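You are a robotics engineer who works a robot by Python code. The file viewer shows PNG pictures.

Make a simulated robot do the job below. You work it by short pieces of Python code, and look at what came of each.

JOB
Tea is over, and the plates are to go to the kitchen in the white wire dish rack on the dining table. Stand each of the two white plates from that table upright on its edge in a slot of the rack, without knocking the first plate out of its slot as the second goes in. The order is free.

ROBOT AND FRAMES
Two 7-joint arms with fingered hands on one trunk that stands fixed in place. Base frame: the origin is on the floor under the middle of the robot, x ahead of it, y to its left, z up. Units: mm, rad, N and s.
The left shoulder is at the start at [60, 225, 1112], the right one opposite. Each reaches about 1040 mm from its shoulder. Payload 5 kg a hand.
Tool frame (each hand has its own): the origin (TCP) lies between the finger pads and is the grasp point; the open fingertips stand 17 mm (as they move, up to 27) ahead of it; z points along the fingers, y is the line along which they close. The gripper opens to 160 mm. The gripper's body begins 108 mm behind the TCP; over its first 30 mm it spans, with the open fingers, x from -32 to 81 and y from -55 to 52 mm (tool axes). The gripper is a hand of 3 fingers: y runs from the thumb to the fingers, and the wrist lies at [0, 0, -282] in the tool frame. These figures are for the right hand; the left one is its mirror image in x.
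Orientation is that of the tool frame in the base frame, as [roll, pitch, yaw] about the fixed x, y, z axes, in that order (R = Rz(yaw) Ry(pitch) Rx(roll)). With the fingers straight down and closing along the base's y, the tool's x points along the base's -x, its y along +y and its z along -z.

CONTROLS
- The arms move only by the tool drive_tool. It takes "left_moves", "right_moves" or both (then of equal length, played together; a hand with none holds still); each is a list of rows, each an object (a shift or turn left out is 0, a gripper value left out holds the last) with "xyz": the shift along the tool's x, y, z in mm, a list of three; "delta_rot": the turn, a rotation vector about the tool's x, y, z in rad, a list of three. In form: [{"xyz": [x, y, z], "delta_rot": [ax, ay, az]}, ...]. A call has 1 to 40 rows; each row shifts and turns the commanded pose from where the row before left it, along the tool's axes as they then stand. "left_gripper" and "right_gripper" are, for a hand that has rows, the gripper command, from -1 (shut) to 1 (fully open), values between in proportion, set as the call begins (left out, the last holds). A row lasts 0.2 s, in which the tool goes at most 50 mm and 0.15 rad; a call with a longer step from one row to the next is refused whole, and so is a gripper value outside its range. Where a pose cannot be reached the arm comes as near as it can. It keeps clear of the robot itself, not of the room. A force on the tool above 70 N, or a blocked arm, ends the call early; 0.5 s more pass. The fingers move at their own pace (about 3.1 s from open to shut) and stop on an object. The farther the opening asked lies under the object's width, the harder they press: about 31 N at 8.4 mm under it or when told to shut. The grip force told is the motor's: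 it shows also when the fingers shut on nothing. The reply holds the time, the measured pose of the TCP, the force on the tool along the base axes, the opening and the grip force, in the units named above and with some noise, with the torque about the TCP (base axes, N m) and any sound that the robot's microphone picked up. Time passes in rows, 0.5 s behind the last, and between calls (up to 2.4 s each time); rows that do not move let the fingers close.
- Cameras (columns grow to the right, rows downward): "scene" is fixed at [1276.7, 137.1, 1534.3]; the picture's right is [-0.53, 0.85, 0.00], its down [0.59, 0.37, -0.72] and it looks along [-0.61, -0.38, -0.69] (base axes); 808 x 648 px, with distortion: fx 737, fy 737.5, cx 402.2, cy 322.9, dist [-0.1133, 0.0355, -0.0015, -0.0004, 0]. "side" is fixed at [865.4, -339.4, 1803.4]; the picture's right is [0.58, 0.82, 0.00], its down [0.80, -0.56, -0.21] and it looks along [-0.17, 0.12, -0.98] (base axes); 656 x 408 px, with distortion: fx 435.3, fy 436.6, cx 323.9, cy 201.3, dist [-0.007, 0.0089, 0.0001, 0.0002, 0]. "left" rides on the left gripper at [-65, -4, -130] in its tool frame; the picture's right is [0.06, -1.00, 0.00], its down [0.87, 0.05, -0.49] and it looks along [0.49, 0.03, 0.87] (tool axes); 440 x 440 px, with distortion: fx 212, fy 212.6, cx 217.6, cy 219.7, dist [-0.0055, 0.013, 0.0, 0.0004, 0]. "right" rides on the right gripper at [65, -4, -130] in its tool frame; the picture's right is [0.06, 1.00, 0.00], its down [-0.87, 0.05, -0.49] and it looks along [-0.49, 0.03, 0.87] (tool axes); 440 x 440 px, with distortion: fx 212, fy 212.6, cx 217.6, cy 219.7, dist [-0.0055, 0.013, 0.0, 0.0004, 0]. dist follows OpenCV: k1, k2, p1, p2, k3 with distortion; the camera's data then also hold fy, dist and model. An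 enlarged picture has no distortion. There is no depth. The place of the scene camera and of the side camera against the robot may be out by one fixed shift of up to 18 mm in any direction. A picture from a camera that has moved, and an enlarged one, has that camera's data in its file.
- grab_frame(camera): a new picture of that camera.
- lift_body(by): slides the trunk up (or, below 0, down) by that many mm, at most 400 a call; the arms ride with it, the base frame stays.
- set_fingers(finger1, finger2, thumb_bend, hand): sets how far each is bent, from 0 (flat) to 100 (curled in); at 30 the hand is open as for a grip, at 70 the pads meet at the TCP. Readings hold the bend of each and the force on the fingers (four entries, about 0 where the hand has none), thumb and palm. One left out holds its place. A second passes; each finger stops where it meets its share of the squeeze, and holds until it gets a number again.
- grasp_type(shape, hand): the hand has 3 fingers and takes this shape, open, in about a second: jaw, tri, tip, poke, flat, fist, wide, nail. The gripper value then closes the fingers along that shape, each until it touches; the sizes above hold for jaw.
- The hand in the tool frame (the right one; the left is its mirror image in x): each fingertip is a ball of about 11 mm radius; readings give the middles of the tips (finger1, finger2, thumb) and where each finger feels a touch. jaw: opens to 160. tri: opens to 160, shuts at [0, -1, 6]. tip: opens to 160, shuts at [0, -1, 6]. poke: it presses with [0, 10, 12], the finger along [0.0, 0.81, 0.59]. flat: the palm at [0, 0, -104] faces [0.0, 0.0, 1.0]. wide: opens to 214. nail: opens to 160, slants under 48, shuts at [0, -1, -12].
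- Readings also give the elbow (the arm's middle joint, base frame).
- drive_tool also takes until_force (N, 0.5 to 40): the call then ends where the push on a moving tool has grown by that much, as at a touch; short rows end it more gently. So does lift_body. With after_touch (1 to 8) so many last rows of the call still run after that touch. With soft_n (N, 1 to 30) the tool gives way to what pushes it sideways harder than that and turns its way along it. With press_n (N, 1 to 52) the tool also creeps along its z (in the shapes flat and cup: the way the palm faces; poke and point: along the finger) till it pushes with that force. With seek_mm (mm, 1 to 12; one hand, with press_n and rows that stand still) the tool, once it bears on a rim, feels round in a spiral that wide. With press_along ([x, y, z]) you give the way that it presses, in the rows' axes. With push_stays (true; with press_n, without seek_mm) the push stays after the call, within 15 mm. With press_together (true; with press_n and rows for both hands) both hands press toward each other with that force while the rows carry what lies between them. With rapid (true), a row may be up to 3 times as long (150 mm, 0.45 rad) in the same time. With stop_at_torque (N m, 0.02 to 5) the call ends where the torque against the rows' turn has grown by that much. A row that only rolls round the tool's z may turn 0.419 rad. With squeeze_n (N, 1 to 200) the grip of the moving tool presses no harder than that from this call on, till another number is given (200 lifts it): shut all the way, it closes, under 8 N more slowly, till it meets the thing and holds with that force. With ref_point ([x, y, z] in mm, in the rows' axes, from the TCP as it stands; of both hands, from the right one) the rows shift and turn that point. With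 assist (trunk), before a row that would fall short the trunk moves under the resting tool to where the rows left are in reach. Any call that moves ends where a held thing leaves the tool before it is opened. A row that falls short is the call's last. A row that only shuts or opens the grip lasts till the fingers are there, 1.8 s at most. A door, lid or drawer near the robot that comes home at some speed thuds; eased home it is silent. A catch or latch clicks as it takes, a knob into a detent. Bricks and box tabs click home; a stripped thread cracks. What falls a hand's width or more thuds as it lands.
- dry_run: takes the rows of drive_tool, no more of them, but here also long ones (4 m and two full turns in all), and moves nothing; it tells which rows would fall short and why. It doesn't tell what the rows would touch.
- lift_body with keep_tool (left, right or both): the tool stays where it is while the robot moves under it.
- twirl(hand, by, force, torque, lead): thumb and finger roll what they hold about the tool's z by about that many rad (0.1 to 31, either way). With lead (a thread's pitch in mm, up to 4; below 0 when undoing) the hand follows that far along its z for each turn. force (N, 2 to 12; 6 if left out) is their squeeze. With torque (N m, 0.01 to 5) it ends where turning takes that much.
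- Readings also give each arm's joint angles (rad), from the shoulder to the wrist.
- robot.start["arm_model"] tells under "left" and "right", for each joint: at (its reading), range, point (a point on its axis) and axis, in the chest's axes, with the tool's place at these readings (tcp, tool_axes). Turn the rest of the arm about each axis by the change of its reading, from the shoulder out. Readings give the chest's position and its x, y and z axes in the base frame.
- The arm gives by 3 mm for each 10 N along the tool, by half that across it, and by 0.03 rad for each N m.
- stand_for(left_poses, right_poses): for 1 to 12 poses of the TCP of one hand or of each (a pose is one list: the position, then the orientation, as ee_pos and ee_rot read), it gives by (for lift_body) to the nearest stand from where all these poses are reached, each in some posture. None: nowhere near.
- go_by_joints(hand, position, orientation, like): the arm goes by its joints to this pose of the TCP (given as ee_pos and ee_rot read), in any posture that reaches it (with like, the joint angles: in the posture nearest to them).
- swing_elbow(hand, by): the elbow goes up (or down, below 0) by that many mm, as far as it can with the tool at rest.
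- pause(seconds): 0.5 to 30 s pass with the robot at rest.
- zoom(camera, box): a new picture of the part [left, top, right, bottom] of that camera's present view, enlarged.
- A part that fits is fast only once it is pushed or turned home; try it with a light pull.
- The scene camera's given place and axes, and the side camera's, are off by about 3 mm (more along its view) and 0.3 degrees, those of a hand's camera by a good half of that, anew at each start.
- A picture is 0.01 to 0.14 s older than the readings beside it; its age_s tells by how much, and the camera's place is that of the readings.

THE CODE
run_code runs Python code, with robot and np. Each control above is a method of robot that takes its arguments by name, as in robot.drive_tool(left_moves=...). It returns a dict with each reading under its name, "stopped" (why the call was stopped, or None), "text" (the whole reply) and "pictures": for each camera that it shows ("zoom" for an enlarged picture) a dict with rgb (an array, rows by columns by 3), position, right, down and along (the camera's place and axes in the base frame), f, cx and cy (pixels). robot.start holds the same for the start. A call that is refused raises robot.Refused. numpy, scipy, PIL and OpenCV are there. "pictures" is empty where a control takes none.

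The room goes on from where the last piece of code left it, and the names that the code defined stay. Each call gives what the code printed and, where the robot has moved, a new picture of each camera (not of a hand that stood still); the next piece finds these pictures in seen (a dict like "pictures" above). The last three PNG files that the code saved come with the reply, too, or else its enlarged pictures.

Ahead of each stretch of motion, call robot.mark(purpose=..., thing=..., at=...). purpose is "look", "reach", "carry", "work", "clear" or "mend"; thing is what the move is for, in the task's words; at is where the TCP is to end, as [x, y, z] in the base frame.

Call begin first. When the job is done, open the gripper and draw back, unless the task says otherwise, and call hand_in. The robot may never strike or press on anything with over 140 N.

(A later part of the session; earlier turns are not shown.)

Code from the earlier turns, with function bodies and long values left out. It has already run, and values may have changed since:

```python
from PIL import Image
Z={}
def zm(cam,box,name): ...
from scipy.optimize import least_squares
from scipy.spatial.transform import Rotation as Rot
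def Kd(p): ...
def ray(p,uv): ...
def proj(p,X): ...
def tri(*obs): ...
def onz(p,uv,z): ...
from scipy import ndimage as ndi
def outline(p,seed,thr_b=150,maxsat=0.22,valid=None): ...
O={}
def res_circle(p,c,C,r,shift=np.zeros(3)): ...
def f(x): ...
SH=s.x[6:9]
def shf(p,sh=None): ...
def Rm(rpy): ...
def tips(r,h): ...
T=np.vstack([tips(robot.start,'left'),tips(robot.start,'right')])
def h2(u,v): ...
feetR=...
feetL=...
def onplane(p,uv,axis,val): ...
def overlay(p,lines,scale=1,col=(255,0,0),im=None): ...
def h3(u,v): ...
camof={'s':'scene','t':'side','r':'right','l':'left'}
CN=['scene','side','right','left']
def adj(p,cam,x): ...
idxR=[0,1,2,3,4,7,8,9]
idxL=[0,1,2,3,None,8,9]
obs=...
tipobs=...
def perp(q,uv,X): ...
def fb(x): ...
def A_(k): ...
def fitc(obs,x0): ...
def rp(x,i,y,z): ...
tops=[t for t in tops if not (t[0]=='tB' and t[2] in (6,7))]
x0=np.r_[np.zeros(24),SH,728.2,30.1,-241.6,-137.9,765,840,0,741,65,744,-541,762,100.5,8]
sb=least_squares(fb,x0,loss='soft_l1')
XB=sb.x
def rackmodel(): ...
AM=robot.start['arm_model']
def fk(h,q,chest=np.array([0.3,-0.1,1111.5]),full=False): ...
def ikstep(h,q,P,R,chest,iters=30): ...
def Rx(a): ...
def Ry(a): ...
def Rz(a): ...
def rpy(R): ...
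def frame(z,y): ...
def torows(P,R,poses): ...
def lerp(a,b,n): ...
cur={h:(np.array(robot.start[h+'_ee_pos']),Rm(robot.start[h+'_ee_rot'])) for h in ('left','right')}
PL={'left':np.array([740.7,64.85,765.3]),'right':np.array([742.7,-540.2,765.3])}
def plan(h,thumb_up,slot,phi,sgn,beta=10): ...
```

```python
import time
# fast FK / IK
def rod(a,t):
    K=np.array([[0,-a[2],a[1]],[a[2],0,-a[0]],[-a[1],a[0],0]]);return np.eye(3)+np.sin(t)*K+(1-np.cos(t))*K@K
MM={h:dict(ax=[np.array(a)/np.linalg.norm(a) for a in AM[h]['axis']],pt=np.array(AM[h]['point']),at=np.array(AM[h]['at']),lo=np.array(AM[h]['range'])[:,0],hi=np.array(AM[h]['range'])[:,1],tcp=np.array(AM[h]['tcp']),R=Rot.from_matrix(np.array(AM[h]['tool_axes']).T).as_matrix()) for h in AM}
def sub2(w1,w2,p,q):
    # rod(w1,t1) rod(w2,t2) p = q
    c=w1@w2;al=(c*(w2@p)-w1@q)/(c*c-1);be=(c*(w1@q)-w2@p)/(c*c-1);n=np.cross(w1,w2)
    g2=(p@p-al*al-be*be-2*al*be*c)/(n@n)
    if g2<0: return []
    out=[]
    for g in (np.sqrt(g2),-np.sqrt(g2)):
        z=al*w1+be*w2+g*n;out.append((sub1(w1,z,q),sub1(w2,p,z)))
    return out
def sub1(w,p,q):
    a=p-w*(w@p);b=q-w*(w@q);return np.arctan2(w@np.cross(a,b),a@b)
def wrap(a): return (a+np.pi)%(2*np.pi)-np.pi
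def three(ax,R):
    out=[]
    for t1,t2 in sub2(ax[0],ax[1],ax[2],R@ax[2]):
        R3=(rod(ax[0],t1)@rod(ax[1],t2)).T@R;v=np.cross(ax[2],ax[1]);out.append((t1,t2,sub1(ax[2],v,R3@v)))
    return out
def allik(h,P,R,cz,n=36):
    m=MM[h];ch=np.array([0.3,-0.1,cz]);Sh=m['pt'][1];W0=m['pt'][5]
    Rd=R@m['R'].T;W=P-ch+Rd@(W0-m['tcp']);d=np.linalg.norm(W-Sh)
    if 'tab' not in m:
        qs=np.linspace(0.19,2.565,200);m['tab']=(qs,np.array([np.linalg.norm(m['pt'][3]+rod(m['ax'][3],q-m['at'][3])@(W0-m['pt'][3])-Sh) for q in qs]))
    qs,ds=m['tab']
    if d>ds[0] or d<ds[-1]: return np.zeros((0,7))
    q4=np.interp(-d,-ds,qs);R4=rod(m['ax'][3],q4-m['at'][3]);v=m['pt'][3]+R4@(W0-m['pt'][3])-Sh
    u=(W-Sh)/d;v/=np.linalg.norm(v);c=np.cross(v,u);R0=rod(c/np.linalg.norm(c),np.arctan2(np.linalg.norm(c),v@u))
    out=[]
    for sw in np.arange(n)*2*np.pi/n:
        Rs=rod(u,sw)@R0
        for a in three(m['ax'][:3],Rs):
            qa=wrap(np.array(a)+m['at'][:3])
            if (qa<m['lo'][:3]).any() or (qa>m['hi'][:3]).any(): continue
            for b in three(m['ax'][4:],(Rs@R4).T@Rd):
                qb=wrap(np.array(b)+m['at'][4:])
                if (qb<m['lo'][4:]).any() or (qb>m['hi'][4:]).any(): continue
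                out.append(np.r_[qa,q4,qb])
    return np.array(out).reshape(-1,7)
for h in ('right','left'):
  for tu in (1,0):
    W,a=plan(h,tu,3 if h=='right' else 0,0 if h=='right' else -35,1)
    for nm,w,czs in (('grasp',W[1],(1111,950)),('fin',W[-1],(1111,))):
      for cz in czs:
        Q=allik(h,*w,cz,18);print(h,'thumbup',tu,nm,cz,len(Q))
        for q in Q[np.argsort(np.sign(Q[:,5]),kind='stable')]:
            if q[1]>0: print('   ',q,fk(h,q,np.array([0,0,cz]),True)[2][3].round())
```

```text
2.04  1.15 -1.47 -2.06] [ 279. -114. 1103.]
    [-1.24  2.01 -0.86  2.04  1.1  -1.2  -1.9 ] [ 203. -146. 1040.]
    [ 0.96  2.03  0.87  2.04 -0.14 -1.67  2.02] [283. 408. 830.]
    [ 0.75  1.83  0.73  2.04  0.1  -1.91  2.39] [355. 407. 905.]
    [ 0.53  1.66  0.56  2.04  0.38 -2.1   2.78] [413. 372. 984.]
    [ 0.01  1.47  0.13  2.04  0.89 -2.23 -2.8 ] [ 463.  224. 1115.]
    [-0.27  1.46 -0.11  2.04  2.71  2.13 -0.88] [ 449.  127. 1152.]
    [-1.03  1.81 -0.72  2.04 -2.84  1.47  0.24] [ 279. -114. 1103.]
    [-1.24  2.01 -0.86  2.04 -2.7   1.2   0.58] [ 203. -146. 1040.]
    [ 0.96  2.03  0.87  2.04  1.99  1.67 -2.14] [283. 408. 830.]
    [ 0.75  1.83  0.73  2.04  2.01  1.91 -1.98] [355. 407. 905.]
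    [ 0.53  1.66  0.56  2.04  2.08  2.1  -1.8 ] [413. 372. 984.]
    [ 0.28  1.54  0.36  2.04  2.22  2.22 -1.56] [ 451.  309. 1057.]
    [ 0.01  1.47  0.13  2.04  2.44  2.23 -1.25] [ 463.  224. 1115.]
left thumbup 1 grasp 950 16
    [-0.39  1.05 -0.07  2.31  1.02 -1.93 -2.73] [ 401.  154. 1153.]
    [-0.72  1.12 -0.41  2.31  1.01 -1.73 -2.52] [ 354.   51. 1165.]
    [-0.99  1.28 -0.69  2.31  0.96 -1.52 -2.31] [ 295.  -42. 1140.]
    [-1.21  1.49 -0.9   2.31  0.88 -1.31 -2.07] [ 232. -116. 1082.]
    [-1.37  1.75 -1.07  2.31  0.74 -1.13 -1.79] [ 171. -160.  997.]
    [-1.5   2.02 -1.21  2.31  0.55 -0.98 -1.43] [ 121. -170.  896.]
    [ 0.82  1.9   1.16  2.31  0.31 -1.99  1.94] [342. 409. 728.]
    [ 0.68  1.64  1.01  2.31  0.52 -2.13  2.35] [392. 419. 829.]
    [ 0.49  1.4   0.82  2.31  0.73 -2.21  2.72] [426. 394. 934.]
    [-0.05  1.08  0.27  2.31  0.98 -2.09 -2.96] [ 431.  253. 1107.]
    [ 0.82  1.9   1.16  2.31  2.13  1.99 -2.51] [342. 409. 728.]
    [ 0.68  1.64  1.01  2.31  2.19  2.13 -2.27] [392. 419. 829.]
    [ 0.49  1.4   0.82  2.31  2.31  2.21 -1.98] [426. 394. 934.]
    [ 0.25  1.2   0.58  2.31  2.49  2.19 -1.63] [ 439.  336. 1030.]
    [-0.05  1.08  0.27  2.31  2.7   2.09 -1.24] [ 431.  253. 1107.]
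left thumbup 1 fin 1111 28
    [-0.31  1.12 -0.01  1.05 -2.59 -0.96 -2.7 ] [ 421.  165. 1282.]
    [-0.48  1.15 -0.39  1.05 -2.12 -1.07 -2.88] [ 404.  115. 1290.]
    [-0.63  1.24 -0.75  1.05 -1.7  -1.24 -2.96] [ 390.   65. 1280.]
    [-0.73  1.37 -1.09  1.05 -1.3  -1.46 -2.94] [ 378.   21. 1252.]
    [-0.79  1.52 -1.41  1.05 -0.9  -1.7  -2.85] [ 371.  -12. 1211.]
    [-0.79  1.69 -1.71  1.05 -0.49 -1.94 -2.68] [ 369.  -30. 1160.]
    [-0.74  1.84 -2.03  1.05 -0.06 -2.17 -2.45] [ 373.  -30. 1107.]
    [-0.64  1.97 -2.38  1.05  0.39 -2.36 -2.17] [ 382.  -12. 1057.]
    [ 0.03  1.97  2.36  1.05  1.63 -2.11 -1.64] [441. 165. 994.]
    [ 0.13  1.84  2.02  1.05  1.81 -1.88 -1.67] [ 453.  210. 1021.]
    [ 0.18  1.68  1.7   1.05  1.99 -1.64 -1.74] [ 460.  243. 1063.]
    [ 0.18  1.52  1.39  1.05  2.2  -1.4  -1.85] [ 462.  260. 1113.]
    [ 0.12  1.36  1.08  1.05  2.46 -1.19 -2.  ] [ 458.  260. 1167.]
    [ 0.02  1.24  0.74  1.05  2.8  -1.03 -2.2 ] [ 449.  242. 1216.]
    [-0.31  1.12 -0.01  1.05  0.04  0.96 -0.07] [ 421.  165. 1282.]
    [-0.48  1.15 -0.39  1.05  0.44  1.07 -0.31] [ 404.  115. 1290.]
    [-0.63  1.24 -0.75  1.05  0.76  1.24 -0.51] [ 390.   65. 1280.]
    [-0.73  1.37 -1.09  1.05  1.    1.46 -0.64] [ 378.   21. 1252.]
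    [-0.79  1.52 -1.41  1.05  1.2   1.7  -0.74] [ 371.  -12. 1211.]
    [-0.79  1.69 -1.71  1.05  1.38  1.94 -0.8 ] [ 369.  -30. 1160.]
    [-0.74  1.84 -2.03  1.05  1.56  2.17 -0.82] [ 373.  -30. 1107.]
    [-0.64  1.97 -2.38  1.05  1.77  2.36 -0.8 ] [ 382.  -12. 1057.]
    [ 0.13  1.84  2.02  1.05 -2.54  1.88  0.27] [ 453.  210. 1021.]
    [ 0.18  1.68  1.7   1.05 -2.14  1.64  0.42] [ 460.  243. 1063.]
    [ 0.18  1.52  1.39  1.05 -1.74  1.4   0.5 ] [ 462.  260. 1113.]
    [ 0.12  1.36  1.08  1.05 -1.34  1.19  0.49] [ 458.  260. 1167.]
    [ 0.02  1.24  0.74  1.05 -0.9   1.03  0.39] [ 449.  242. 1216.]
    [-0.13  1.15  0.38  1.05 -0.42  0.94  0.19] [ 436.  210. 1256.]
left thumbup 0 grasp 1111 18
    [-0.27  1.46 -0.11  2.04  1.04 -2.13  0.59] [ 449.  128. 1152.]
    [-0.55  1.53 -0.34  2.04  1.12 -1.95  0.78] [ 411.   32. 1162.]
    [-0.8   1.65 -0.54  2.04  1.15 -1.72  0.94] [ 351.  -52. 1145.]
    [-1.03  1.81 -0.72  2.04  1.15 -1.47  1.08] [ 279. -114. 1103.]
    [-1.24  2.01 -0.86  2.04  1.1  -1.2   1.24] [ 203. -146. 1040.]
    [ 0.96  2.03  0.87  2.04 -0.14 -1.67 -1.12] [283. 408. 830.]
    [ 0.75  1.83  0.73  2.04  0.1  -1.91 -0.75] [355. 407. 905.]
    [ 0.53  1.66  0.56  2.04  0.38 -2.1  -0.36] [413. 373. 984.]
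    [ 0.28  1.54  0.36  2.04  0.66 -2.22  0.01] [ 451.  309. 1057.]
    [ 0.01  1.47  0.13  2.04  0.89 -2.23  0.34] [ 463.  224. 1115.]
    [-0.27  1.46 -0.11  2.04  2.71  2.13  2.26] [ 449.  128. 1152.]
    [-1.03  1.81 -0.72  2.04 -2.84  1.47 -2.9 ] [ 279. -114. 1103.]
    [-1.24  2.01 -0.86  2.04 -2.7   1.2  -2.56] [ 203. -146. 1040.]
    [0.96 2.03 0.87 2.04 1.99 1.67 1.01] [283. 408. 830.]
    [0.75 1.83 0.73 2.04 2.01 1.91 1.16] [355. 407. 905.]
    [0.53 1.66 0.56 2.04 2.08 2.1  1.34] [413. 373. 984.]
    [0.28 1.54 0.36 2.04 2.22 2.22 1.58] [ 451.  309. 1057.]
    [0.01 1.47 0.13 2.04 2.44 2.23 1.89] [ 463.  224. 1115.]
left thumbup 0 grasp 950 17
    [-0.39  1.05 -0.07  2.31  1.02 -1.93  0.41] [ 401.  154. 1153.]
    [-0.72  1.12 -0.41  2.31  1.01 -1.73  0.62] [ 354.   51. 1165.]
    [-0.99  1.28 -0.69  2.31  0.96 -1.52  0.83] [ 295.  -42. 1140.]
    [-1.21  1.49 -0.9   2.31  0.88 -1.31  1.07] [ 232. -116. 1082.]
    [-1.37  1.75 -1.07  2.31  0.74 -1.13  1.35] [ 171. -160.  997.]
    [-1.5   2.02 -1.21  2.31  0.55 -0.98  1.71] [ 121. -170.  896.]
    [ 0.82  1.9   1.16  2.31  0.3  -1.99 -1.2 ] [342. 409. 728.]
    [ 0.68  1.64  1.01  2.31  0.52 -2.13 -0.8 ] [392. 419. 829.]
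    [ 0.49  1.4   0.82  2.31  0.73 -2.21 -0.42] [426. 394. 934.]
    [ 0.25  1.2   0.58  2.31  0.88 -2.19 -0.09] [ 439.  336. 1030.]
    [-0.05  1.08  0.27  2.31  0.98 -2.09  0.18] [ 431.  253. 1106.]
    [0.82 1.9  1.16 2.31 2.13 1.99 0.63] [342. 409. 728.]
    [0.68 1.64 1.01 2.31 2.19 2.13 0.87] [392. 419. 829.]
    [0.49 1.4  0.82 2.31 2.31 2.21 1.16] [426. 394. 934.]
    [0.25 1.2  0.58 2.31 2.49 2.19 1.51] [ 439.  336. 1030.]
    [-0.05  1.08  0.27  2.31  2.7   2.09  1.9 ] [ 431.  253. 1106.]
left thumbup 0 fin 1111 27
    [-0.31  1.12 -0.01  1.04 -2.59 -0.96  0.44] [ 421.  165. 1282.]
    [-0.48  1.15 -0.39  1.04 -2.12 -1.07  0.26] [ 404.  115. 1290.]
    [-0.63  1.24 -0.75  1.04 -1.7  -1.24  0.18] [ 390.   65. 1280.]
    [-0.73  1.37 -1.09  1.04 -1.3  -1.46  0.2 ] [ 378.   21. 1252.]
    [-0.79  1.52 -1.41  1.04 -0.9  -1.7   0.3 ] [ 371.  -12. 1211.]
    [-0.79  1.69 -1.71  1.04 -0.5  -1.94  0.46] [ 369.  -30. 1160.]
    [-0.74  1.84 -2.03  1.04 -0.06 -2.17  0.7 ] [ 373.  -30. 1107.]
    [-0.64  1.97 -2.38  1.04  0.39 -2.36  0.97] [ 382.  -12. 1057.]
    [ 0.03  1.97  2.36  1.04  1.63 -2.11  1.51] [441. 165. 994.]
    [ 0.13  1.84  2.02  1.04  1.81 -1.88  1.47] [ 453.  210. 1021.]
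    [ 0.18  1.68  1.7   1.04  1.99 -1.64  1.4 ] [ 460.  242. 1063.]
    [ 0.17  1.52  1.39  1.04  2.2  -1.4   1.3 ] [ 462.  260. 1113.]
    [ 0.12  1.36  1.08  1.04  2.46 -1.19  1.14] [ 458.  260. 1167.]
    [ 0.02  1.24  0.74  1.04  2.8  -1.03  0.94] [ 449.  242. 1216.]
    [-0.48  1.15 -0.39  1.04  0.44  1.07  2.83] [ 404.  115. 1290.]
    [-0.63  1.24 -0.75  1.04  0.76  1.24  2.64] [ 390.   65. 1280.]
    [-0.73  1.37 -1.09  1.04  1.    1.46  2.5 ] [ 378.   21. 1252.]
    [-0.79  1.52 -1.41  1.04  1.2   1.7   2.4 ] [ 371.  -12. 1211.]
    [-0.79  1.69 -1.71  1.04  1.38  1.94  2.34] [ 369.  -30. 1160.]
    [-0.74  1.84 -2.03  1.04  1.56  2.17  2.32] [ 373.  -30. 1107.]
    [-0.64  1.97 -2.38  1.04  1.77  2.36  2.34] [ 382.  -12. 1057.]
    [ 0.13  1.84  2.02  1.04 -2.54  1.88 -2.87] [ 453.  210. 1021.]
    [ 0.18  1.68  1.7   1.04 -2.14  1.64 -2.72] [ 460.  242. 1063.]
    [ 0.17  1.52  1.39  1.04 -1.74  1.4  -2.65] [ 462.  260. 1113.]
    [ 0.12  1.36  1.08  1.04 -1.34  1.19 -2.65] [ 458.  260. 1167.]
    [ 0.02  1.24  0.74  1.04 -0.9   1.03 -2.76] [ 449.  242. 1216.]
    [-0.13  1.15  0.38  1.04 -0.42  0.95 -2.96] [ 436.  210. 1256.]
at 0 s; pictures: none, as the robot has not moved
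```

```python
def plan(h,thumb_up,slot,phi,sgn,beta=12,lean=0):
    Rg=Ry(beta)@frame([1,0,0],[0,0,-1 if thumb_up else 1]);Pg=PL[h]+[-90,0,-4]
    Rf=Ry(lean)@Rx(phi)@np.array([[0,0,-1],[0,-1,0],[-1,0,0]]).T
    Cf=np.array([727.3+30.13*slot+5+5,-190,855])
    rel=Pg-PL[h]
    fin=(Cf+Rf@rel,Rf@Rg)
    up=(fin[0]+[0,0,120],fin[1])
    lift=(Pg+[-20,0,120],Rg)
    w=Rot.from_matrix(Rf).as_rotvec();a=np.linalg.norm(w);ax=w/a
    if np.sign(ax[0])!=sgn: ax=-ax;a=2*np.pi-a
    mid=((lift[0]+up[0])/2+[-30,0,30],Rot.from_rotvec(ax*a/2).as_matrix()@Rg)
    return [(Pg-Rg[:,2]*60,Rg),(Pg,Rg),lift,mid,up,fin],np.degrees(a)
for h in ('right','left'):
  for tu in (1,0):
    for sgn in (1,-1):
        W,a=plan(h,tu,2 if h=='right' else 0,5 if h=='right' else -35,sgn)
        r=robot.dry_run(**{h+'_moves':torows(*cur[h],W)})
        print(h,tu,sgn,round(a),r['text'])
print(r.keys())
for tu in (1,0):
    h='right';W,a=plan(h,tu,2,5,1)
    for nm,w in (('grasp',W[1]),('up',W[-2])):
        Q=allik(h,*w,1111,18);print(h,'thumbup',tu,nm,len(Q))
        for q in Q[np.argsort(np.sign(Q[:,5]),kind='stable')]:
            if abs(q[2])<1.5: print('   ',q,fk(h,q,np.array([0,0,1111]),True)[2][3].round())
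```

```text
right 1 1 184 every row is in reach
right fingertips at the last pose, as now bent (base frame): [[891.0, -184.0, 959.0], [891.0, -214.0, 956.0], [712.0, -196.0, 921.0]]
right 1 -1 176 every row is in reach
right fingertips at the last pose, as now bent (base frame): [[891.0, -184.0, 959.0], [891.0, -214.0, 956.0], [712.0, -196.0, 921.0]]
right 0 1 184 every row is in reach
right fingertips at the last pose, as now bent (base frame): [[715.0, -211.0, 919.0], [715.0, -181.0, 921.0], [892.0, -199.0, 960.0]]
right 0 -1 176 every row is in reach
right fingertips at the last pose, as now bent (base frame): [[715.0, -211.0, 919.0], [715.0, -181.0, 921.0], [892.0, -199.0, 960.0]]
left 1 1 155 every row is in reach
left fingertips at the last pose, as now bent (base frame): [[833.0, -144.0, 947.0], [833.0, -119.0, 929.0], [653.0, -153.0, 908.0]]
left 1 -1 205 left hand would fall short: row 4, 5, 6 (row 4: joint 5, 6 at its end (1 is at the shoulder); short by 9.0 mm and 0.105 rad; another posture of the arm reaches the last pose; with assist the robot looks for a place from which the rows are in reach)
left fingertips at the last pose, as now bent (base frame): [[833.0, -144.0, 946.0], [833.0, -119.0, 929.0], [653.0, -153.0, 908.0]]
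left 0 1 155 every row is in reach
left fingertips at the last pose, as now bent (base frame): [[654.0, -141.0, 898.0], [655.0, -166.0, 916.0], [833.0, -131.0, 939.0]]
left 0 -1 205 every row is in reach
left fingertips at the last pose, as now bent (base frame): [[654.0, -141.0, 898.0], [655.0, -166.0, 916.0], [833.0, -131.0, 939.0]]
dict_keys(['stopped', 'text', 'every row is in reach', 'left fingertips at the last pose, as now bent (base frame)', 'pictures'])
right thumbup 1 grasp 22
    [ 0.97  1.06  0.1   1.79 -0.55 -1.33 -2.95] [ 271. -565. 1158.]
    [ 1.47  1.29  0.78  1.79 -0.87 -0.74  2.75] [ 126. -619. 1059.]
    [ 1.63  1.49  1.05  1.79 -0.88 -0.45  2.37] [  70. -608.  985.]
    [ 1.73  1.72  1.28  1.79 -0.39 -0.21  1.53] [  34. -572.  907.]
    [ 0.03  1.84 -1.39  1.79  0.86 -2.21 -1.31] [ 444. -233.  987.]
    [ 0.11  1.6  -1.16  1.79  0.59 -2.18 -1.61] [ 455. -290. 1060.]
    [ 0.24  1.38 -0.91  1.79  0.28 -2.05 -1.96] [ 440. -360. 1120.]
    [ 0.43  1.2  -0.62  1.79 -0.03 -1.85 -2.32] [ 401. -435. 1159.]
    [ 0.68  1.09 -0.28  1.79 -0.31 -1.6  -2.65] [ 342. -507. 1172.]
    [ 0.97  1.06  0.1   1.79  1.85  1.33 -0.55] [ 271. -565. 1158.]
    [ 1.25  1.14  0.47  1.79  1.85  1.04 -0.65] [ 196. -605. 1119.]
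    [ 1.47  1.29  0.78  1.79  1.89  0.74 -0.78] [ 126. -619. 1059.]
    [ 1.63  1.49  1.05  1.79  2.03  0.45 -1.  ] [  70. -608.  985.]
    [ 1.73  1.72  1.28  1.79  2.64  0.21 -1.72] [  34. -572.  907.]
    [ 0.03  1.84 -1.39  1.79  2.44  2.21  0.28] [ 444. -233.  987.]
    [ 0.11  1.6  -1.16  1.79  2.2   2.18 -0.  ] [ 455. -290. 1060.]
    [ 0.24  1.38 -0.91  1.79  2.04  2.05 -0.2 ] [ 440. -360. 1120.]
    [ 0.43  1.2  -0.62  1.79  1.94  1.85 -0.35] [ 401. -435. 1159.]
    [ 0.68  1.09 -0.28  1.79  1.88  1.6  -0.46] [ 342. -507. 1172.]
right thumbup 1 up 23
    [ 0.14  0.94  0.68  0.85  2.78 -1.65 -2.27] [ 403. -320. 1301.]
    [ 0.24  1.05  1.06  0.85  2.53 -1.83 -2.11] [ 415. -338. 1266.]
    [ 0.29  1.17  1.4   0.85  2.33 -2.04 -1.97] [ 428. -343. 1227.]
    [-0.52  1.14 -1.33  0.85 -1.72 -1.68 -2.96] [ 399. -136. 1311.]
    [-0.46  1.02 -0.98  0.85 -2.12 -1.54 -2.9 ] [ 391. -169. 1335.]
    [-0.35  0.93 -0.59  0.85 -2.51 -1.47 -2.78] [ 387. -209. 1346.]
    [-0.19  0.88 -0.17  0.85 -0.58  1.46 -0.32] [ 388. -251. 1344.]
    [-0.01  0.88  0.27  0.85 -0.96  1.53 -0.19] [ 394. -289. 1328.]
    [ 0.14  0.94  0.68  0.85 -1.36  1.65 -0.12] [ 403. -320. 1301.]
    [ 0.24  1.05  1.06  0.85 -1.76  1.83 -0.12] [ 415. -338. 1266.]
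    [ 0.29  1.17  1.4   0.85 -2.18  2.04 -0.19] [ 428. -343. 1227.]
    [-0.52  1.14 -1.33  0.85  0.4   1.68 -0.83] [ 399. -136. 1311.]
    [-0.46  1.02 -0.98  0.85  0.12  1.54 -0.66] [ 391. -169. 1335.]
    [-0.35  0.93 -0.59  0.85 -0.21  1.47 -0.48] [ 387. -209. 1346.]
right thumbup 0 grasp 22
    [ 0.97  1.06  0.1   1.79 -0.55 -1.33  0.19] [ 271. -565. 1158.]
    [ 1.25  1.14  0.47  1.79 -0.74 -1.04 -0.1 ] [ 196. -605. 1119.]
    [ 1.47  1.29  0.78  1.79 -0.87 -0.74 -0.39] [ 126. -619. 1059.]
    [ 1.63  1.49  1.05  1.79 -0.88 -0.45 -0.77] [  70. -608.  985.]
    [ 1.73  1.72  1.28  1.79 -0.39 -0.21 -1.61] [  34. -572.  907.]
    [ 0.03  1.84 -1.39  1.79  0.86 -2.21  1.84] [ 444. -233.  987.]
    [ 0.11  1.6  -1.16  1.79  0.59 -2.18  1.53] [ 455. -290. 1060.]
    [ 0.24  1.38 -0.91  1.79  0.28 -2.05  1.18] [ 440. -360. 1120.]
    [ 0.43  1.2  -0.62  1.79 -0.03 -1.85  0.82] [ 401. -435. 1159.]
    [ 0.68  1.09 -0.28  1.79 -0.31 -1.6   0.49] [ 342. -507. 1172.]
    [0.97 1.06 0.1  1.79 1.85 1.33 2.59] [ 271. -565. 1158.]
    [1.25 1.14 0.47 1.79 1.85 1.04 2.49] [ 196. -605. 1119.]
    [1.47 1.29 0.78 1.79 1.89 0.74 2.37] [ 126. -619. 1059.]
    [1.63 1.49 1.05 1.79 2.03 0.45 2.14] [  70. -608.  985.]
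    [1.73 1.72 1.28 1.79 2.64 0.21 1.43] [  34. -572.  907.]
    [ 0.03  1.84 -1.39  1.79  2.44  2.21 -2.87] [ 444. -233.  987.]
    [ 0.24  1.38 -0.91  1.79  2.04  2.05  2.94] [ 440. -360. 1120.]
    [ 0.43  1.2  -0.62  1.79  1.94  1.85  2.79] [ 401. -435. 1159.]
    [ 0.68  1.09 -0.28  1.79  1.88  1.6   2.68] [ 342. -507. 1172.]
right thumbup 0 up 21
    [ 0.14  0.94  0.68  0.85  2.78 -1.65  0.87] [ 403. -320. 1301.]
    [ 0.24  1.05  1.06  0.85  2.53 -1.83  1.03] [ 415. -338. 1266.]
    [ 0.29  1.17  1.4   0.85  2.33 -2.04  1.17] [ 428. -343. 1227.]
    [-0.52  1.14 -1.33  0.85 -1.72 -1.68  0.18] [ 399. -136. 1311.]
    [-0.46  1.02 -0.98  0.85 -2.12 -1.54  0.24] [ 391. -169. 1335.]
    [-0.35  0.93 -0.59  0.85 -2.51 -1.47  0.36] [ 387. -209. 1346.]
    [-0.19  0.88 -0.17  0.85 -0.58  1.46  2.82] [ 388. -251. 1344.]
    [-0.01  0.88  0.27  0.85 -0.96  1.53  2.95] [ 394. -289. 1328.]
    [ 0.29  1.17  1.4   0.85 -2.18  2.04  2.95] [ 428. -343. 1227.]
    [-0.52  1.14 -1.33  0.85  0.4   1.68  2.31] [ 399. -136. 1311.]
    [-0.46  1.02 -0.98  0.85  0.12  1.54  2.48] [ 391. -169. 1335.]
    [-0.35  0.93 -0.59  0.85 -0.21  1.47  2.66] [ 387. -209. 1346.]
at 0 s; pictures: scene, side
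```

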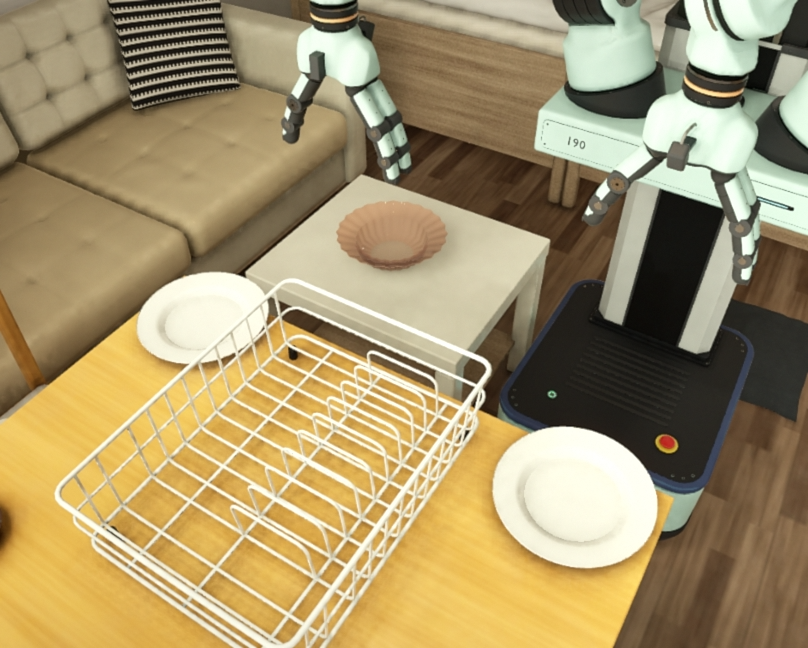

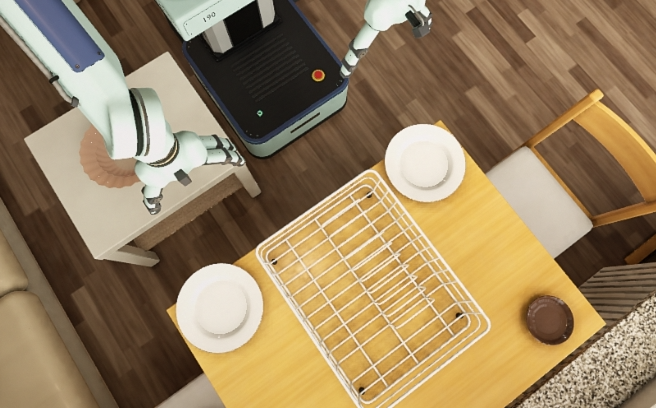

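```python
zm('left',[150,0,250,80],'lL2')
def contrast(p,lo,hi,s=1):
    g=p['rgb'].astype(float).mean(2);g=ndi.gaussian_filter(g,0.8);g=np.clip((g-lo)/(hi-lo),0,1)*255
    im=Image.fromarray(g.astype(np.uint8)).convert('RGB');return im.resize((im.width*s,im.height*s),Image.LANCZOS)
W=Image.new('RGB',(808+880,648+880-300))
W.paste(contrast(Z['sL'],200,255),(0,0));W.paste(contrast(Z['lL'],190,250,2).crop((0,0,880,400)),(808,0));W.paste(contrast(Z['tL'],190,245),(0,648));W.paste(contrast(Z['sR'],200,255),(808,420));W.save('o.png')
```

```text
lL2 {'position': array([ 594.3,   48.4, 1143. ]), 'right': array([-0.06, -1.  , -0.  ]), 'down': array([-0.87,  0.05,  0.49]), 'along': array([-0.49,  0.03, -0.87]), 'f': 933.7, 'cx': 297.5, 'cy': 980.0, 'age_s': 0.026, 'rgb': (440, 440, 3)}
at 0 s; pictures: lL2.png, o.png
```

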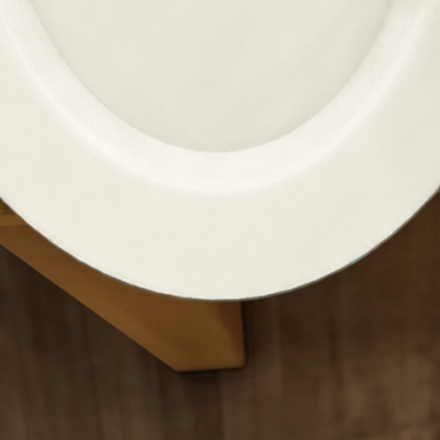

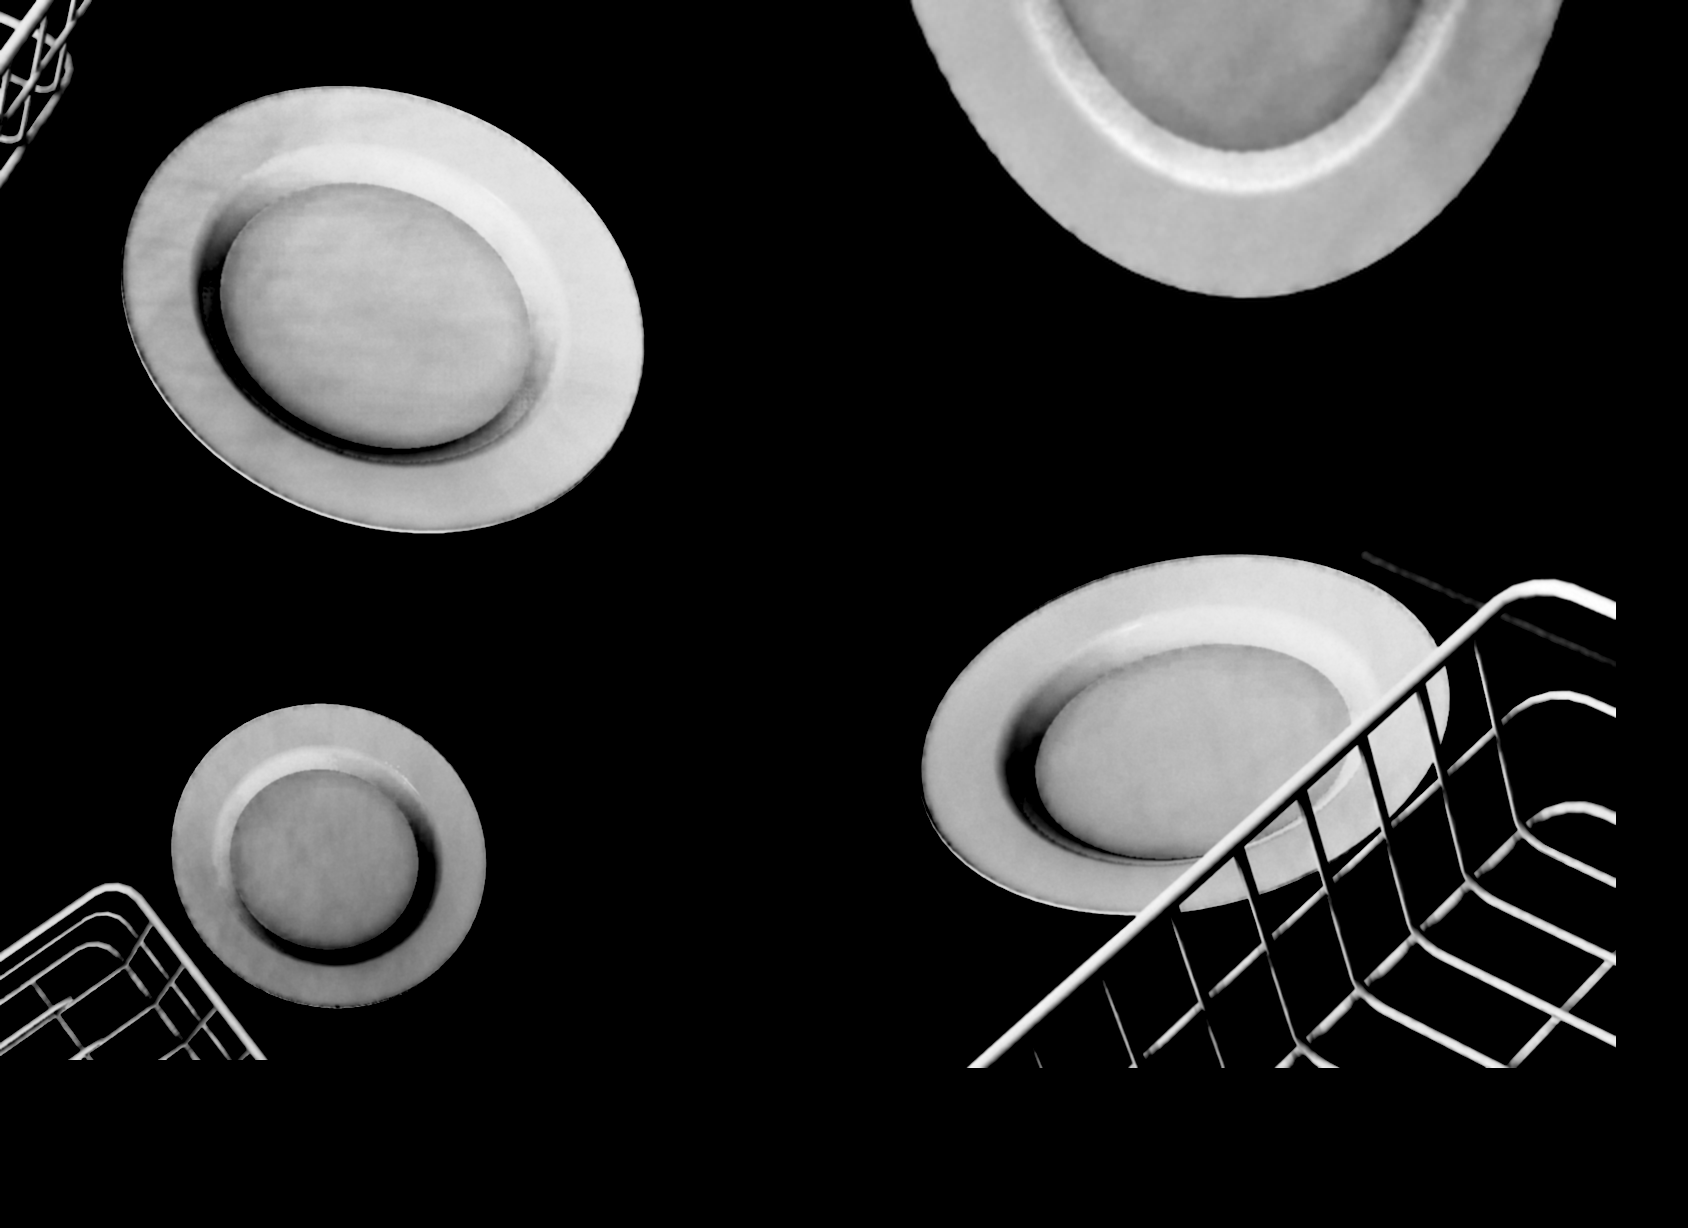

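```python
print('rim inner',fitc([(A_('sL'),[(193,285),(340,142),(400,468),(569,335),(245,397),(490,444),(245,177),(480,190)]),(A_('tL'),[(211,210),(322,97),(441,214),(332,320)]),(A_('lL2'),[(215,196),(100,150),(340,150),(20,60),(415,50)])],[741,65,760,70]))
print('well',fitc([(A_('sL'),[(220,290),(350,183),(400,449),(528,340),(260,385),(480,425),(250,220)]),(A_('tL'),[(231,210),(322,121),(419,214),(328,302),(262,278),(390,277)]),(A_('lL2'),[(215,152),(120,118),(320,115)])],[741,65,750,60]))
CH=np.array([0.3,-0.1,1111.5])
h='right'
Rg=Ry(12)@frame([1,0,0],[0,0,-1]);Pg=PL[h]+[-90,0,-4];Ppre=Pg-Rg[:,2]*70
Q=allik(h,Ppre,Rg,1111.5,72);q0=np.array(AM[h]['at'])
Q=Q[Q[:,5]>0];qq=Q[np.argsort(np.linalg.norm((Q-q0)*[2,2,1.5,1,.5,.5,.5],axis=1))[0]];print(qq)
for t in np.linspace(0,1,11):
    P,R,pts,_=fk(h,q0+(qq-q0)*t,CH,True);print(round(t,1),P.round(),'z',R[:,2],'y',R[:,1],'wrist',pts[5].round(),'elb',pts[3].round())
print('slerp')
q=q0
for p,r in lerp(cur[h],(Ppre,Rg),10):
    q,a,b=ikstep(h,q,p,r,CH,12);print(p.round(),r[:,2],q,round(a,1))
```

```text
rim inner (array([740.74,  64.24, 761.38,  72.56]), np.float64(1.013982047855946))
well (array([740.64,  64.8 , 752.33,  60.2 ]), np.float64(0.5810986394289182))
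[ 0.82  1.01 -0.22  1.96  1.73  1.68 -0.6 ]
0.0 [ 538. -404.  990.] z [ 0.  0. -1.] y [0. 1. 0.] wrist [ 538. -404. 1272.] elb [ 223. -402. 1436.]
0.1 [ 502. -359.  951.] z [-0.13  0.25 -0.96] y [0.35 0.92 0.19] wrist [ 537. -429. 1221.] elb [ 241. -415. 1418.]
0.2 [ 480. -313.  931.] z [-0.18  0.49 -0.85] y [0.68 0.69 0.26] wrist [ 531. -452. 1171.] elb [ 258. -429. 1398.]
0.3 [ 478. -275.  926.] z [-0.14  0.7  -0.7 ] y [0.91 0.37 0.19] wrist [ 518. -473. 1122.] elb [ 272. -443. 1377.]
0.4 [ 495. -252.  927.] z [-0.02  0.85 -0.52] y [1.   0.03 0.01] wrist [ 501. -492. 1074.] elb [ 284. -458. 1353.]
0.5 [ 525. -249.  928.] z [ 0.17  0.92 -0.35] y [ 0.94 -0.26 -0.24] wrist [ 478. -508. 1027.] elb [ 293. -473. 1329.]
0.6 [ 562. -270.  921.] z [ 0.39  0.89 -0.22] y [ 0.74 -0.45 -0.5 ] wrist [ 451. -522.  983.] elb [ 299. -488. 1303.]
0.7 [ 595. -315.  903.] z [ 0.62  0.77 -0.13] y [ 0.46 -0.5  -0.73] wrist [ 420. -531.  941.] elb [ 303. -502. 1276.]
0.8 [ 616. -379.  871.] z [ 0.82  0.56 -0.11] y [ 0.17 -0.42 -0.89] wrist [ 385. -538.  902.] elb [ 304. -516. 1248.]
0.9 [ 614. -457.  827.] z [ 0.94  0.3  -0.14] y [-0.07 -0.23 -0.97] wrist [ 348. -541.  867.] elb [ 303. -529. 1219.]
1.0 [ 584. -540.  776.] z [ 0.98 -0.   -0.21] y [-0.21  0.   -0.98] wrist [ 309. -540.  834.] elb [ 298. -541. 1190.]
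slerp
[ 543. -417.  968.] [ 0.11 -0.1  -0.99] [ 0.36  0.32  0.15  1.92 -0.9   0.93 -1.75] 0.0
[ 547. -431.  947.] [ 0.23 -0.18 -0.96] [ 0.33  0.3   0.09  2.04 -1.09  0.7  -1.59] 0.0
[ 552. -445.  925.] [ 0.36 -0.24 -0.9 ] [ 0.26  0.31 -0.04  2.16 -1.48  0.48 -1.24] 0.0
[ 557. -458.  904.] [ 0.48 -0.27 -0.83] [ 0.31  0.35 -0.06  2.26 -2.26  0.45 -0.62] 0.0
[ 561. -472.  883.] [ 0.6  -0.29 -0.75] [ 0.54  0.42  0.1   2.33 -2.86  0.66 -0.38] 0.7
[ 566. -486.  861.] [ 0.71 -0.27 -0.65] [ 0.81  0.53  0.29  2.4  -2.86  0.96 -0.48] 79.5
[ 570. -499.  840.] [ 0.81 -0.24 -0.54] [ 0.84  0.62  0.24  2.51 -2.86  1.28 -0.57] 182.1
[ 575. -513.  819.] [ 0.89 -0.18 -0.43] [ 0.61  0.71 -0.05  2.57 -2.86  1.65 -0.57] 270.7
[ 580. -527.  797.] [ 0.94 -0.1  -0.31] [ 0.02  1.17 -0.71  2.57 -2.86  2.07 -0.2 ] 303.8
[ 584. -540.  776.] [ 0.98 -0.   -0.21] [ 0.    2.06 -1.61  2.14 -2.86  2.28  0.79] 270.2
at 0 s; pictures: none, as the robot has not moved
```

```python
def ang(A,B): return np.linalg.norm(Rot.from_matrix(A.T@B).as_rotvec())
def timed(fn,vmax=42,wmax=0.135,ramp=3,N=300,nmin=0):
    ss=np.linspace(0,1,N+1);ps=[fn(s) for s in ss]
    d=np.array([max(np.linalg.norm(b[0]-a[0])/vmax,ang(a[1],b[1])/wmax)+1e-9 for a,b in zip(ps,ps[1:])]);c=np.r_[0,np.cumsum(d)]
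    n=max(2,nmin)
    while True:
        v=np.minimum(1,np.minimum(np.arange(1,n+1)/(ramp+1),np.arange(n,0,-1)/(ramp+1)))
        if v.sum()>=c[-1]: break
        n+=1
    u=np.cumsum(v)/v.sum()*c[-1]
    return [fn(s) for s in np.interp(u,c,ss)]
def bez(pts,t):
    pts=[np.array(p,float) for p in pts]
    while len(pts)>1: pts=[a+(b-a)*t for a,b in zip(pts,pts[1:])]
    return pts[0]
def slerp(A,B,t): return A@Rot.from_rotvec(Rot.from_matrix(A.T@B).as_rotvec()*t).as_matrix()
def simq(h,q,poses,ch=CH,show=2):
    for i,(p,r) in enumerate(poses):
        qn,a,b=ikstep(h,q,p,r,ch,10)
        if i%show==0 or i==len(poses)-1: print(i,p.round(),r[:,2],qn,'dq %.2f'%abs(qn-q).max(),round(a,1),fk(h,qn,ch,True)[2][5].round())
        q=qn
    return q
BETA=11
RG=Ry(BETA)@frame([1,0,0],[0,0,-1])
PG={'right':PL['right']+[-91,0,-3.5],'left':PL['left']+[-91,0,-3.5]}
Ppre=PG['right']-RG[:,2]*65
def reachR(t):
    R=slerp(cur['right'][1],RG,t)
    z=R[:,2];ax=np.cross(z,[0,1,0]);ax/=np.linalg.norm(ax)
    R=rod(ax,0.72*np.sin(np.pi*t))@R
    return bez([cur['right'][0],[540,-370,900],[545,-470,800],Ppre],t),R
pathR=timed(reachR);print(len(pathR))
q=simq('right',np.array(AM['right']['at']),pathR)
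print(robot.dry_run(right_moves=torows(*cur['right'],pathR))['text'])
```

```text
22
0 [ 538. -402.  985.] [ 0.02  0.02 -1.  ] [ 0.39  0.34  0.18  1.8  -0.77  1.13 -1.86] dq 0.04 0.0 [ 534. -408. 1267.]
2 [ 539. -398.  965.] [ 0.1   0.11 -0.99] [ 0.51  0.33  0.23  1.87 -0.62  0.95 -2.02] dq 0.11 0.0 [ 510. -430. 1243.]
4 [ 540. -398.  935.] [ 0.23  0.24 -0.94] [ 0.75  0.35  0.37  1.96 -0.38  0.71 -2.38] dq 0.19 0.0 [ 474. -467. 1200.]
6 [ 542. -406.  907.] [ 0.36  0.34 -0.87] [ 1.06  0.43  0.6   2.01 -0.22  0.54 -2.77] dq 0.19 0.0 [ 441. -501. 1152.]
8 [ 544. -418.  881.] [ 0.47  0.39 -0.79] [ 1.37  0.59  0.88  2.04 -0.3   0.41 -2.99] dq 0.15 0.0 [ 412. -529. 1104.]
10 [ 548. -433.  858.] [ 0.58  0.41 -0.7 ] [ 1.58  0.83  1.09  2.04 -0.66  0.35 -3.  ] dq 0.19 0.0 [ 384. -549. 1056.]
12 [ 552. -451.  836.] [ 0.68  0.39 -0.61] [ 1.71  1.06  1.2   2.04 -1.06  0.32 -3.  ] dq 0.20 0.0 [ 359. -562. 1009.]
14 [ 558. -472.  816.] [ 0.79  0.34 -0.52] [ 1.81  1.27  1.27  2.04 -1.43  0.29 -3.  ] dq 0.17 0.0 [ 337. -567.  962.]
16 [ 566. -495.  798.] [ 0.88  0.24 -0.41] [ 1.85  1.4   1.25  2.02 -1.87  0.15 -2.87] dq 0.33 0.0 [ 319. -563.  914.]
18 [ 577. -520.  783.] [ 0.95  0.11 -0.29] [ 1.92  1.68  1.33  1.99 -2.36  0.19 -2.83] dq 0.21 0.0 [ 309. -552.  865.]
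20 [ 586. -537.  776.] [ 0.98  0.02 -0.21] [ 1.94  1.84  1.38  1.95 -2.6   0.19 -2.84] dq 0.10 0.0 [ 310. -542.  834.]
21 [ 588. -540.  774.] [ 0.98 -0.   -0.19] [ 1.94  1.87  1.39  1.94 -2.66  0.18 -2.83] dq 0.06 0.0 [ 311. -540.  828.]
every row is in reach
right fingertips at the last pose, as now bent (base frame): [[578.0, -556.0, 686.0], [578.0, -526.0, 685.0], [610.0, -540.0, 865.0]]
at 0 s; pictures: scene, side
```

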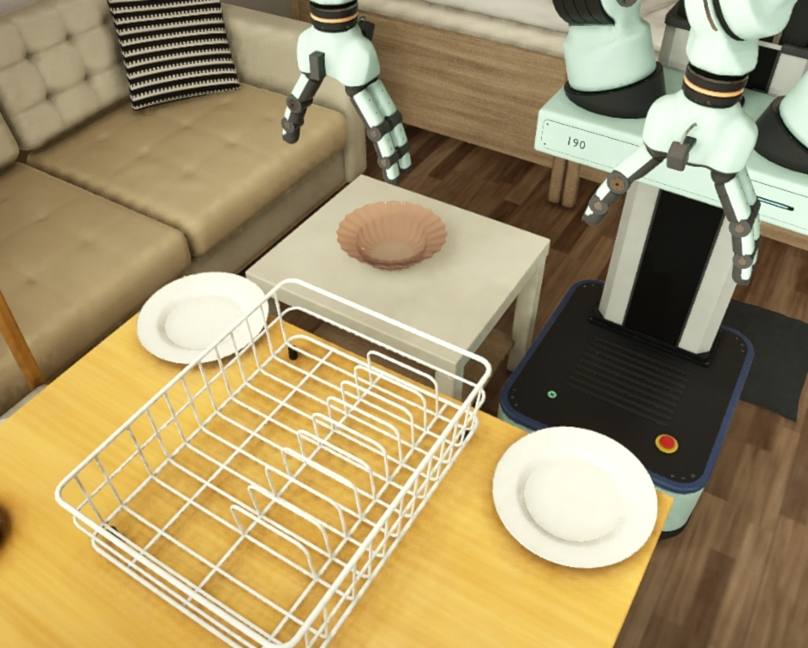

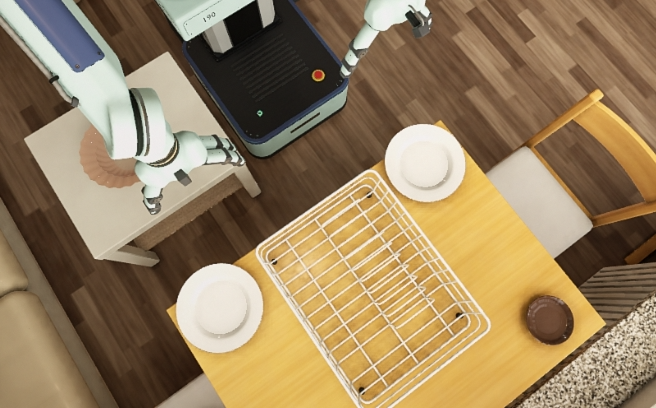

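```python
def handpts(P,R,op,h='right'):
    sx=1 if h=='right' else -1
    y=op/2+11
    L=[[15,y,14],[-15,y,14],[0,-y,14],[20,y+10,-20],[-20,y+10,-20],[0,-y-10,-20],[25,(y+57)/2+10,-60],[-25,(y+57)/2+10,-60],[0,-(y+57)/2-10,-60],[sx*75,0,-120],[0,55,-120],[0,-55,-120]]
    return P+np.array(L)@R.T
Q=allik('right',Ppre,RG,1111.5,72);q0=np.array(AM['right']['at'])
Q=Q[Q[:,5]>0];qq=Q[np.argsort(np.linalg.norm((Q-q0)*[2,2,1.5,1,.5,.5,.5],axis=1))[0]]
for k in (0.85,1.0):
    def reachR(t):
        P,R=fk('right',q0+(qq-q0)*t,CH)
        R=slerp(slerp(cur['right'][1],RG,t),R,k)
        R=R@Rot.from_rotvec(Rot.from_matrix(fk('right',qq,CH)[1].T@RG).as_rotvec()*t*k).as_matrix()
        return bez([cur['right'][0],[500,-290,910],[560,-330,850],Ppre],t),R
    pathR=timed(reachR);print(len(pathR))
    q=simq('right',q0,pathR,show=3)
    print([int(handpts(p,r,max(50,160-10*i))[:,0].max()+12) for i,(p,r) in enumerate(pathR)])
    print(robot.dry_run(right_moves=torows(*cur['right'],pathR))['text'])
```

```text
36
0 [ 537. -401.  987.] [-0.01  0.02 -1.  ] [ 0.37  0.35  0.17  1.78 -0.78  1.18 -1.83] dq 0.02 0.0 [ 540. -406. 1269.]
3 [ 530. -376.  968.] [-0.1   0.18 -0.98] [ 0.41  0.43  0.17  1.72 -0.64  1.27 -1.75] dq 0.06 0.0 [ 558. -426. 1243.]
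6 [ 526. -353.  942.] [-0.17  0.39 -0.9 ] [ 0.48  0.53  0.16  1.64 -0.47  1.37 -1.64] dq 0.05 0.0 [ 574. -464. 1197.]
9 [ 527. -342.  918.] [-0.18  0.59 -0.79] [ 0.55  0.64  0.14  1.56 -0.32  1.47 -1.53] dq 0.05 0.0 [ 579. -509. 1140.]
12 [ 533. -344.  895.] [-0.13  0.75 -0.64] [ 0.64  0.75  0.11  1.49 -0.17  1.56 -1.41] dq 0.05 0.0 [ 570. -556. 1076.]
15 [ 537. -349.  883.] [-0.08  0.82 -0.57] [ 0.68  0.81  0.1   1.45 -0.09  1.6  -1.34] dq 0.00 0.0 [ 560. -580. 1043.]
18 [ 537. -349.  883.] [-0.08  0.82 -0.57] [ 0.69  0.81  0.1   1.45 -0.09  1.6  -1.34] dq 0.00 0.0 [ 560. -580. 1042.]
21 [ 538. -351.  880.] [ 0.43  0.88 -0.19] [ 0.9   0.84  0.06  1.74  0.54  1.53 -1.1 ] dq 0.63 0.0 [ 417. -599.  934.]
24 [ 549. -372.  857.] [ 0.63  0.77 -0.12] [ 0.95  0.89  0.03  1.82  0.78  1.52 -0.99] dq 0.08 0.0 [ 372. -589.  892.]
27 [ 561. -408.  832.] [ 0.8   0.59 -0.1 ] [ 0.99  0.94  0.01  1.88  1.04  1.52 -0.89] dq 0.09 0.0 [ 334. -573.  861.]
30 [ 574. -459.  807.] [ 0.93  0.34 -0.12] [ 1.01  0.97 -0.01  1.93  1.33  1.53 -0.78] dq 0.10 0.0 [ 312. -555.  842.]
33 [ 585. -521.  781.] [ 0.98  0.08 -0.17] [ 1.01  1.   -0.    1.94  1.63  1.53 -0.67] dq 0.09 0.0 [ 309. -542.  831.]
35 [ 588. -540.  774.] [ 0.98 -0.   -0.19] [ 1.    1.01  0.    1.94  1.72  1.52 -0.64] dq 0.03 0.0 [ 311. -540.  828.]
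[576, 580, 585, 591, 597, 603, 607, 610, 613, 614, 614, 613, 613, 614, 613, 613, 613, 613, 613, 613, 613, 590, 592, 594, 596, 597, 598, 600, 601, 602, 603, 606, 612, 616, 619, 620]
every row is in reach
right fingertips at the last pose, as now bent (base frame): [[577.0, -556.0, 685.0], [577.0, -526.0, 685.0], [610.0, -541.0, 864.0]]
36
0 [ 537. -401.  988.] [-0.01  0.02 -1.  ] [ 0.37  0.35  0.17  1.78 -0.78  1.18 -1.83] dq 0.02 0.0 [ 540. -406. 1269.]
3 [ 531. -381.  972.] [-0.1   0.18 -0.98] [ 0.41  0.43  0.17  1.7  -0.65  1.29 -1.78] dq 0.06 0.0 [ 560. -433. 1248.]
6 [ 527. -361.  952.] [-0.17  0.4  -0.9 ] [ 0.49  0.52  0.16  1.61 -0.48  1.42 -1.69] dq 0.06 0.0 [ 575. -474. 1205.]
9 [ 526. -347.  933.] [-0.17  0.61 -0.78] [ 0.57  0.62  0.14  1.55 -0.31  1.51 -1.57] dq 0.06 0.0 [ 575. -518. 1151.]
12 [ 528. -342.  914.] [-0.11  0.77 -0.63] [ 0.65  0.71  0.12  1.52 -0.14  1.57 -1.45] dq 0.06 0.0 [ 559. -559. 1090.]
15 [ 533. -343.  896.] [ 0.02  0.88 -0.47] [ 0.73  0.79  0.09  1.53  0.05  1.6  -1.31] dq 0.06 0.0 [ 527. -592. 1027.]
18 [ 540. -353.  877.] [ 0.2   0.93 -0.32] [ 0.81  0.85  0.06  1.56  0.26  1.61 -1.18] dq 0.07 0.0 [ 484. -614.  968.]
21 [ 548. -370.  859.] [ 0.4   0.89 -0.2 ] [ 0.88  0.91  0.03  1.62  0.48  1.6  -1.06] dq 0.08 0.0 [ 434. -621.  916.]
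24 [ 557. -395.  840.] [ 0.61  0.78 -0.12] [ 0.94  0.95 -0.    1.69  0.73  1.58 -0.95] dq 0.08 0.0 [ 384. -615.  875.]
27 [ 567. -430.  820.] [ 0.8   0.59 -0.1 ] [ 0.98  0.98 -0.02  1.78  1.    1.57 -0.85] dq 0.09 0.0 [ 342. -597.  847.]
30 [ 577. -474.  800.] [ 0.93  0.34 -0.12] [ 1.    1.   -0.03  1.87  1.31  1.56 -0.75] dq 0.11 0.0 [ 314. -571.  833.]
33 [ 586. -525.  780.] [ 0.98  0.08 -0.17] [ 0.99  1.01 -0.03  1.93  1.63  1.54 -0.66] dq 0.09 0.0 [ 309. -546.  828.]
35 [ 588. -540.  774.] [ 0.98 -0.   -0.19] [ 0.99  1.01 -0.02  1.94  1.72  1.54 -0.63] dq 0.03 0.0 [ 311. -540.  828.]
[577, 580, 586, 593, 599, 604, 607, 610, 612, 612, 610, 608, 607, 605, 602, 601, 602, 601, 600, 597, 597, 600, 601, 603, 604, 605, 605, 606, 606, 606, 606, 608, 614, 617, 619, 620]
every row is in reach
right fingertips at the last pose, as now bent (base frame): [[578.0, -556.0, 685.0], [578.0, -526.0, 685.0], [611.0, -541.0, 864.0]]
at 0 s; pictures: scene, side
```

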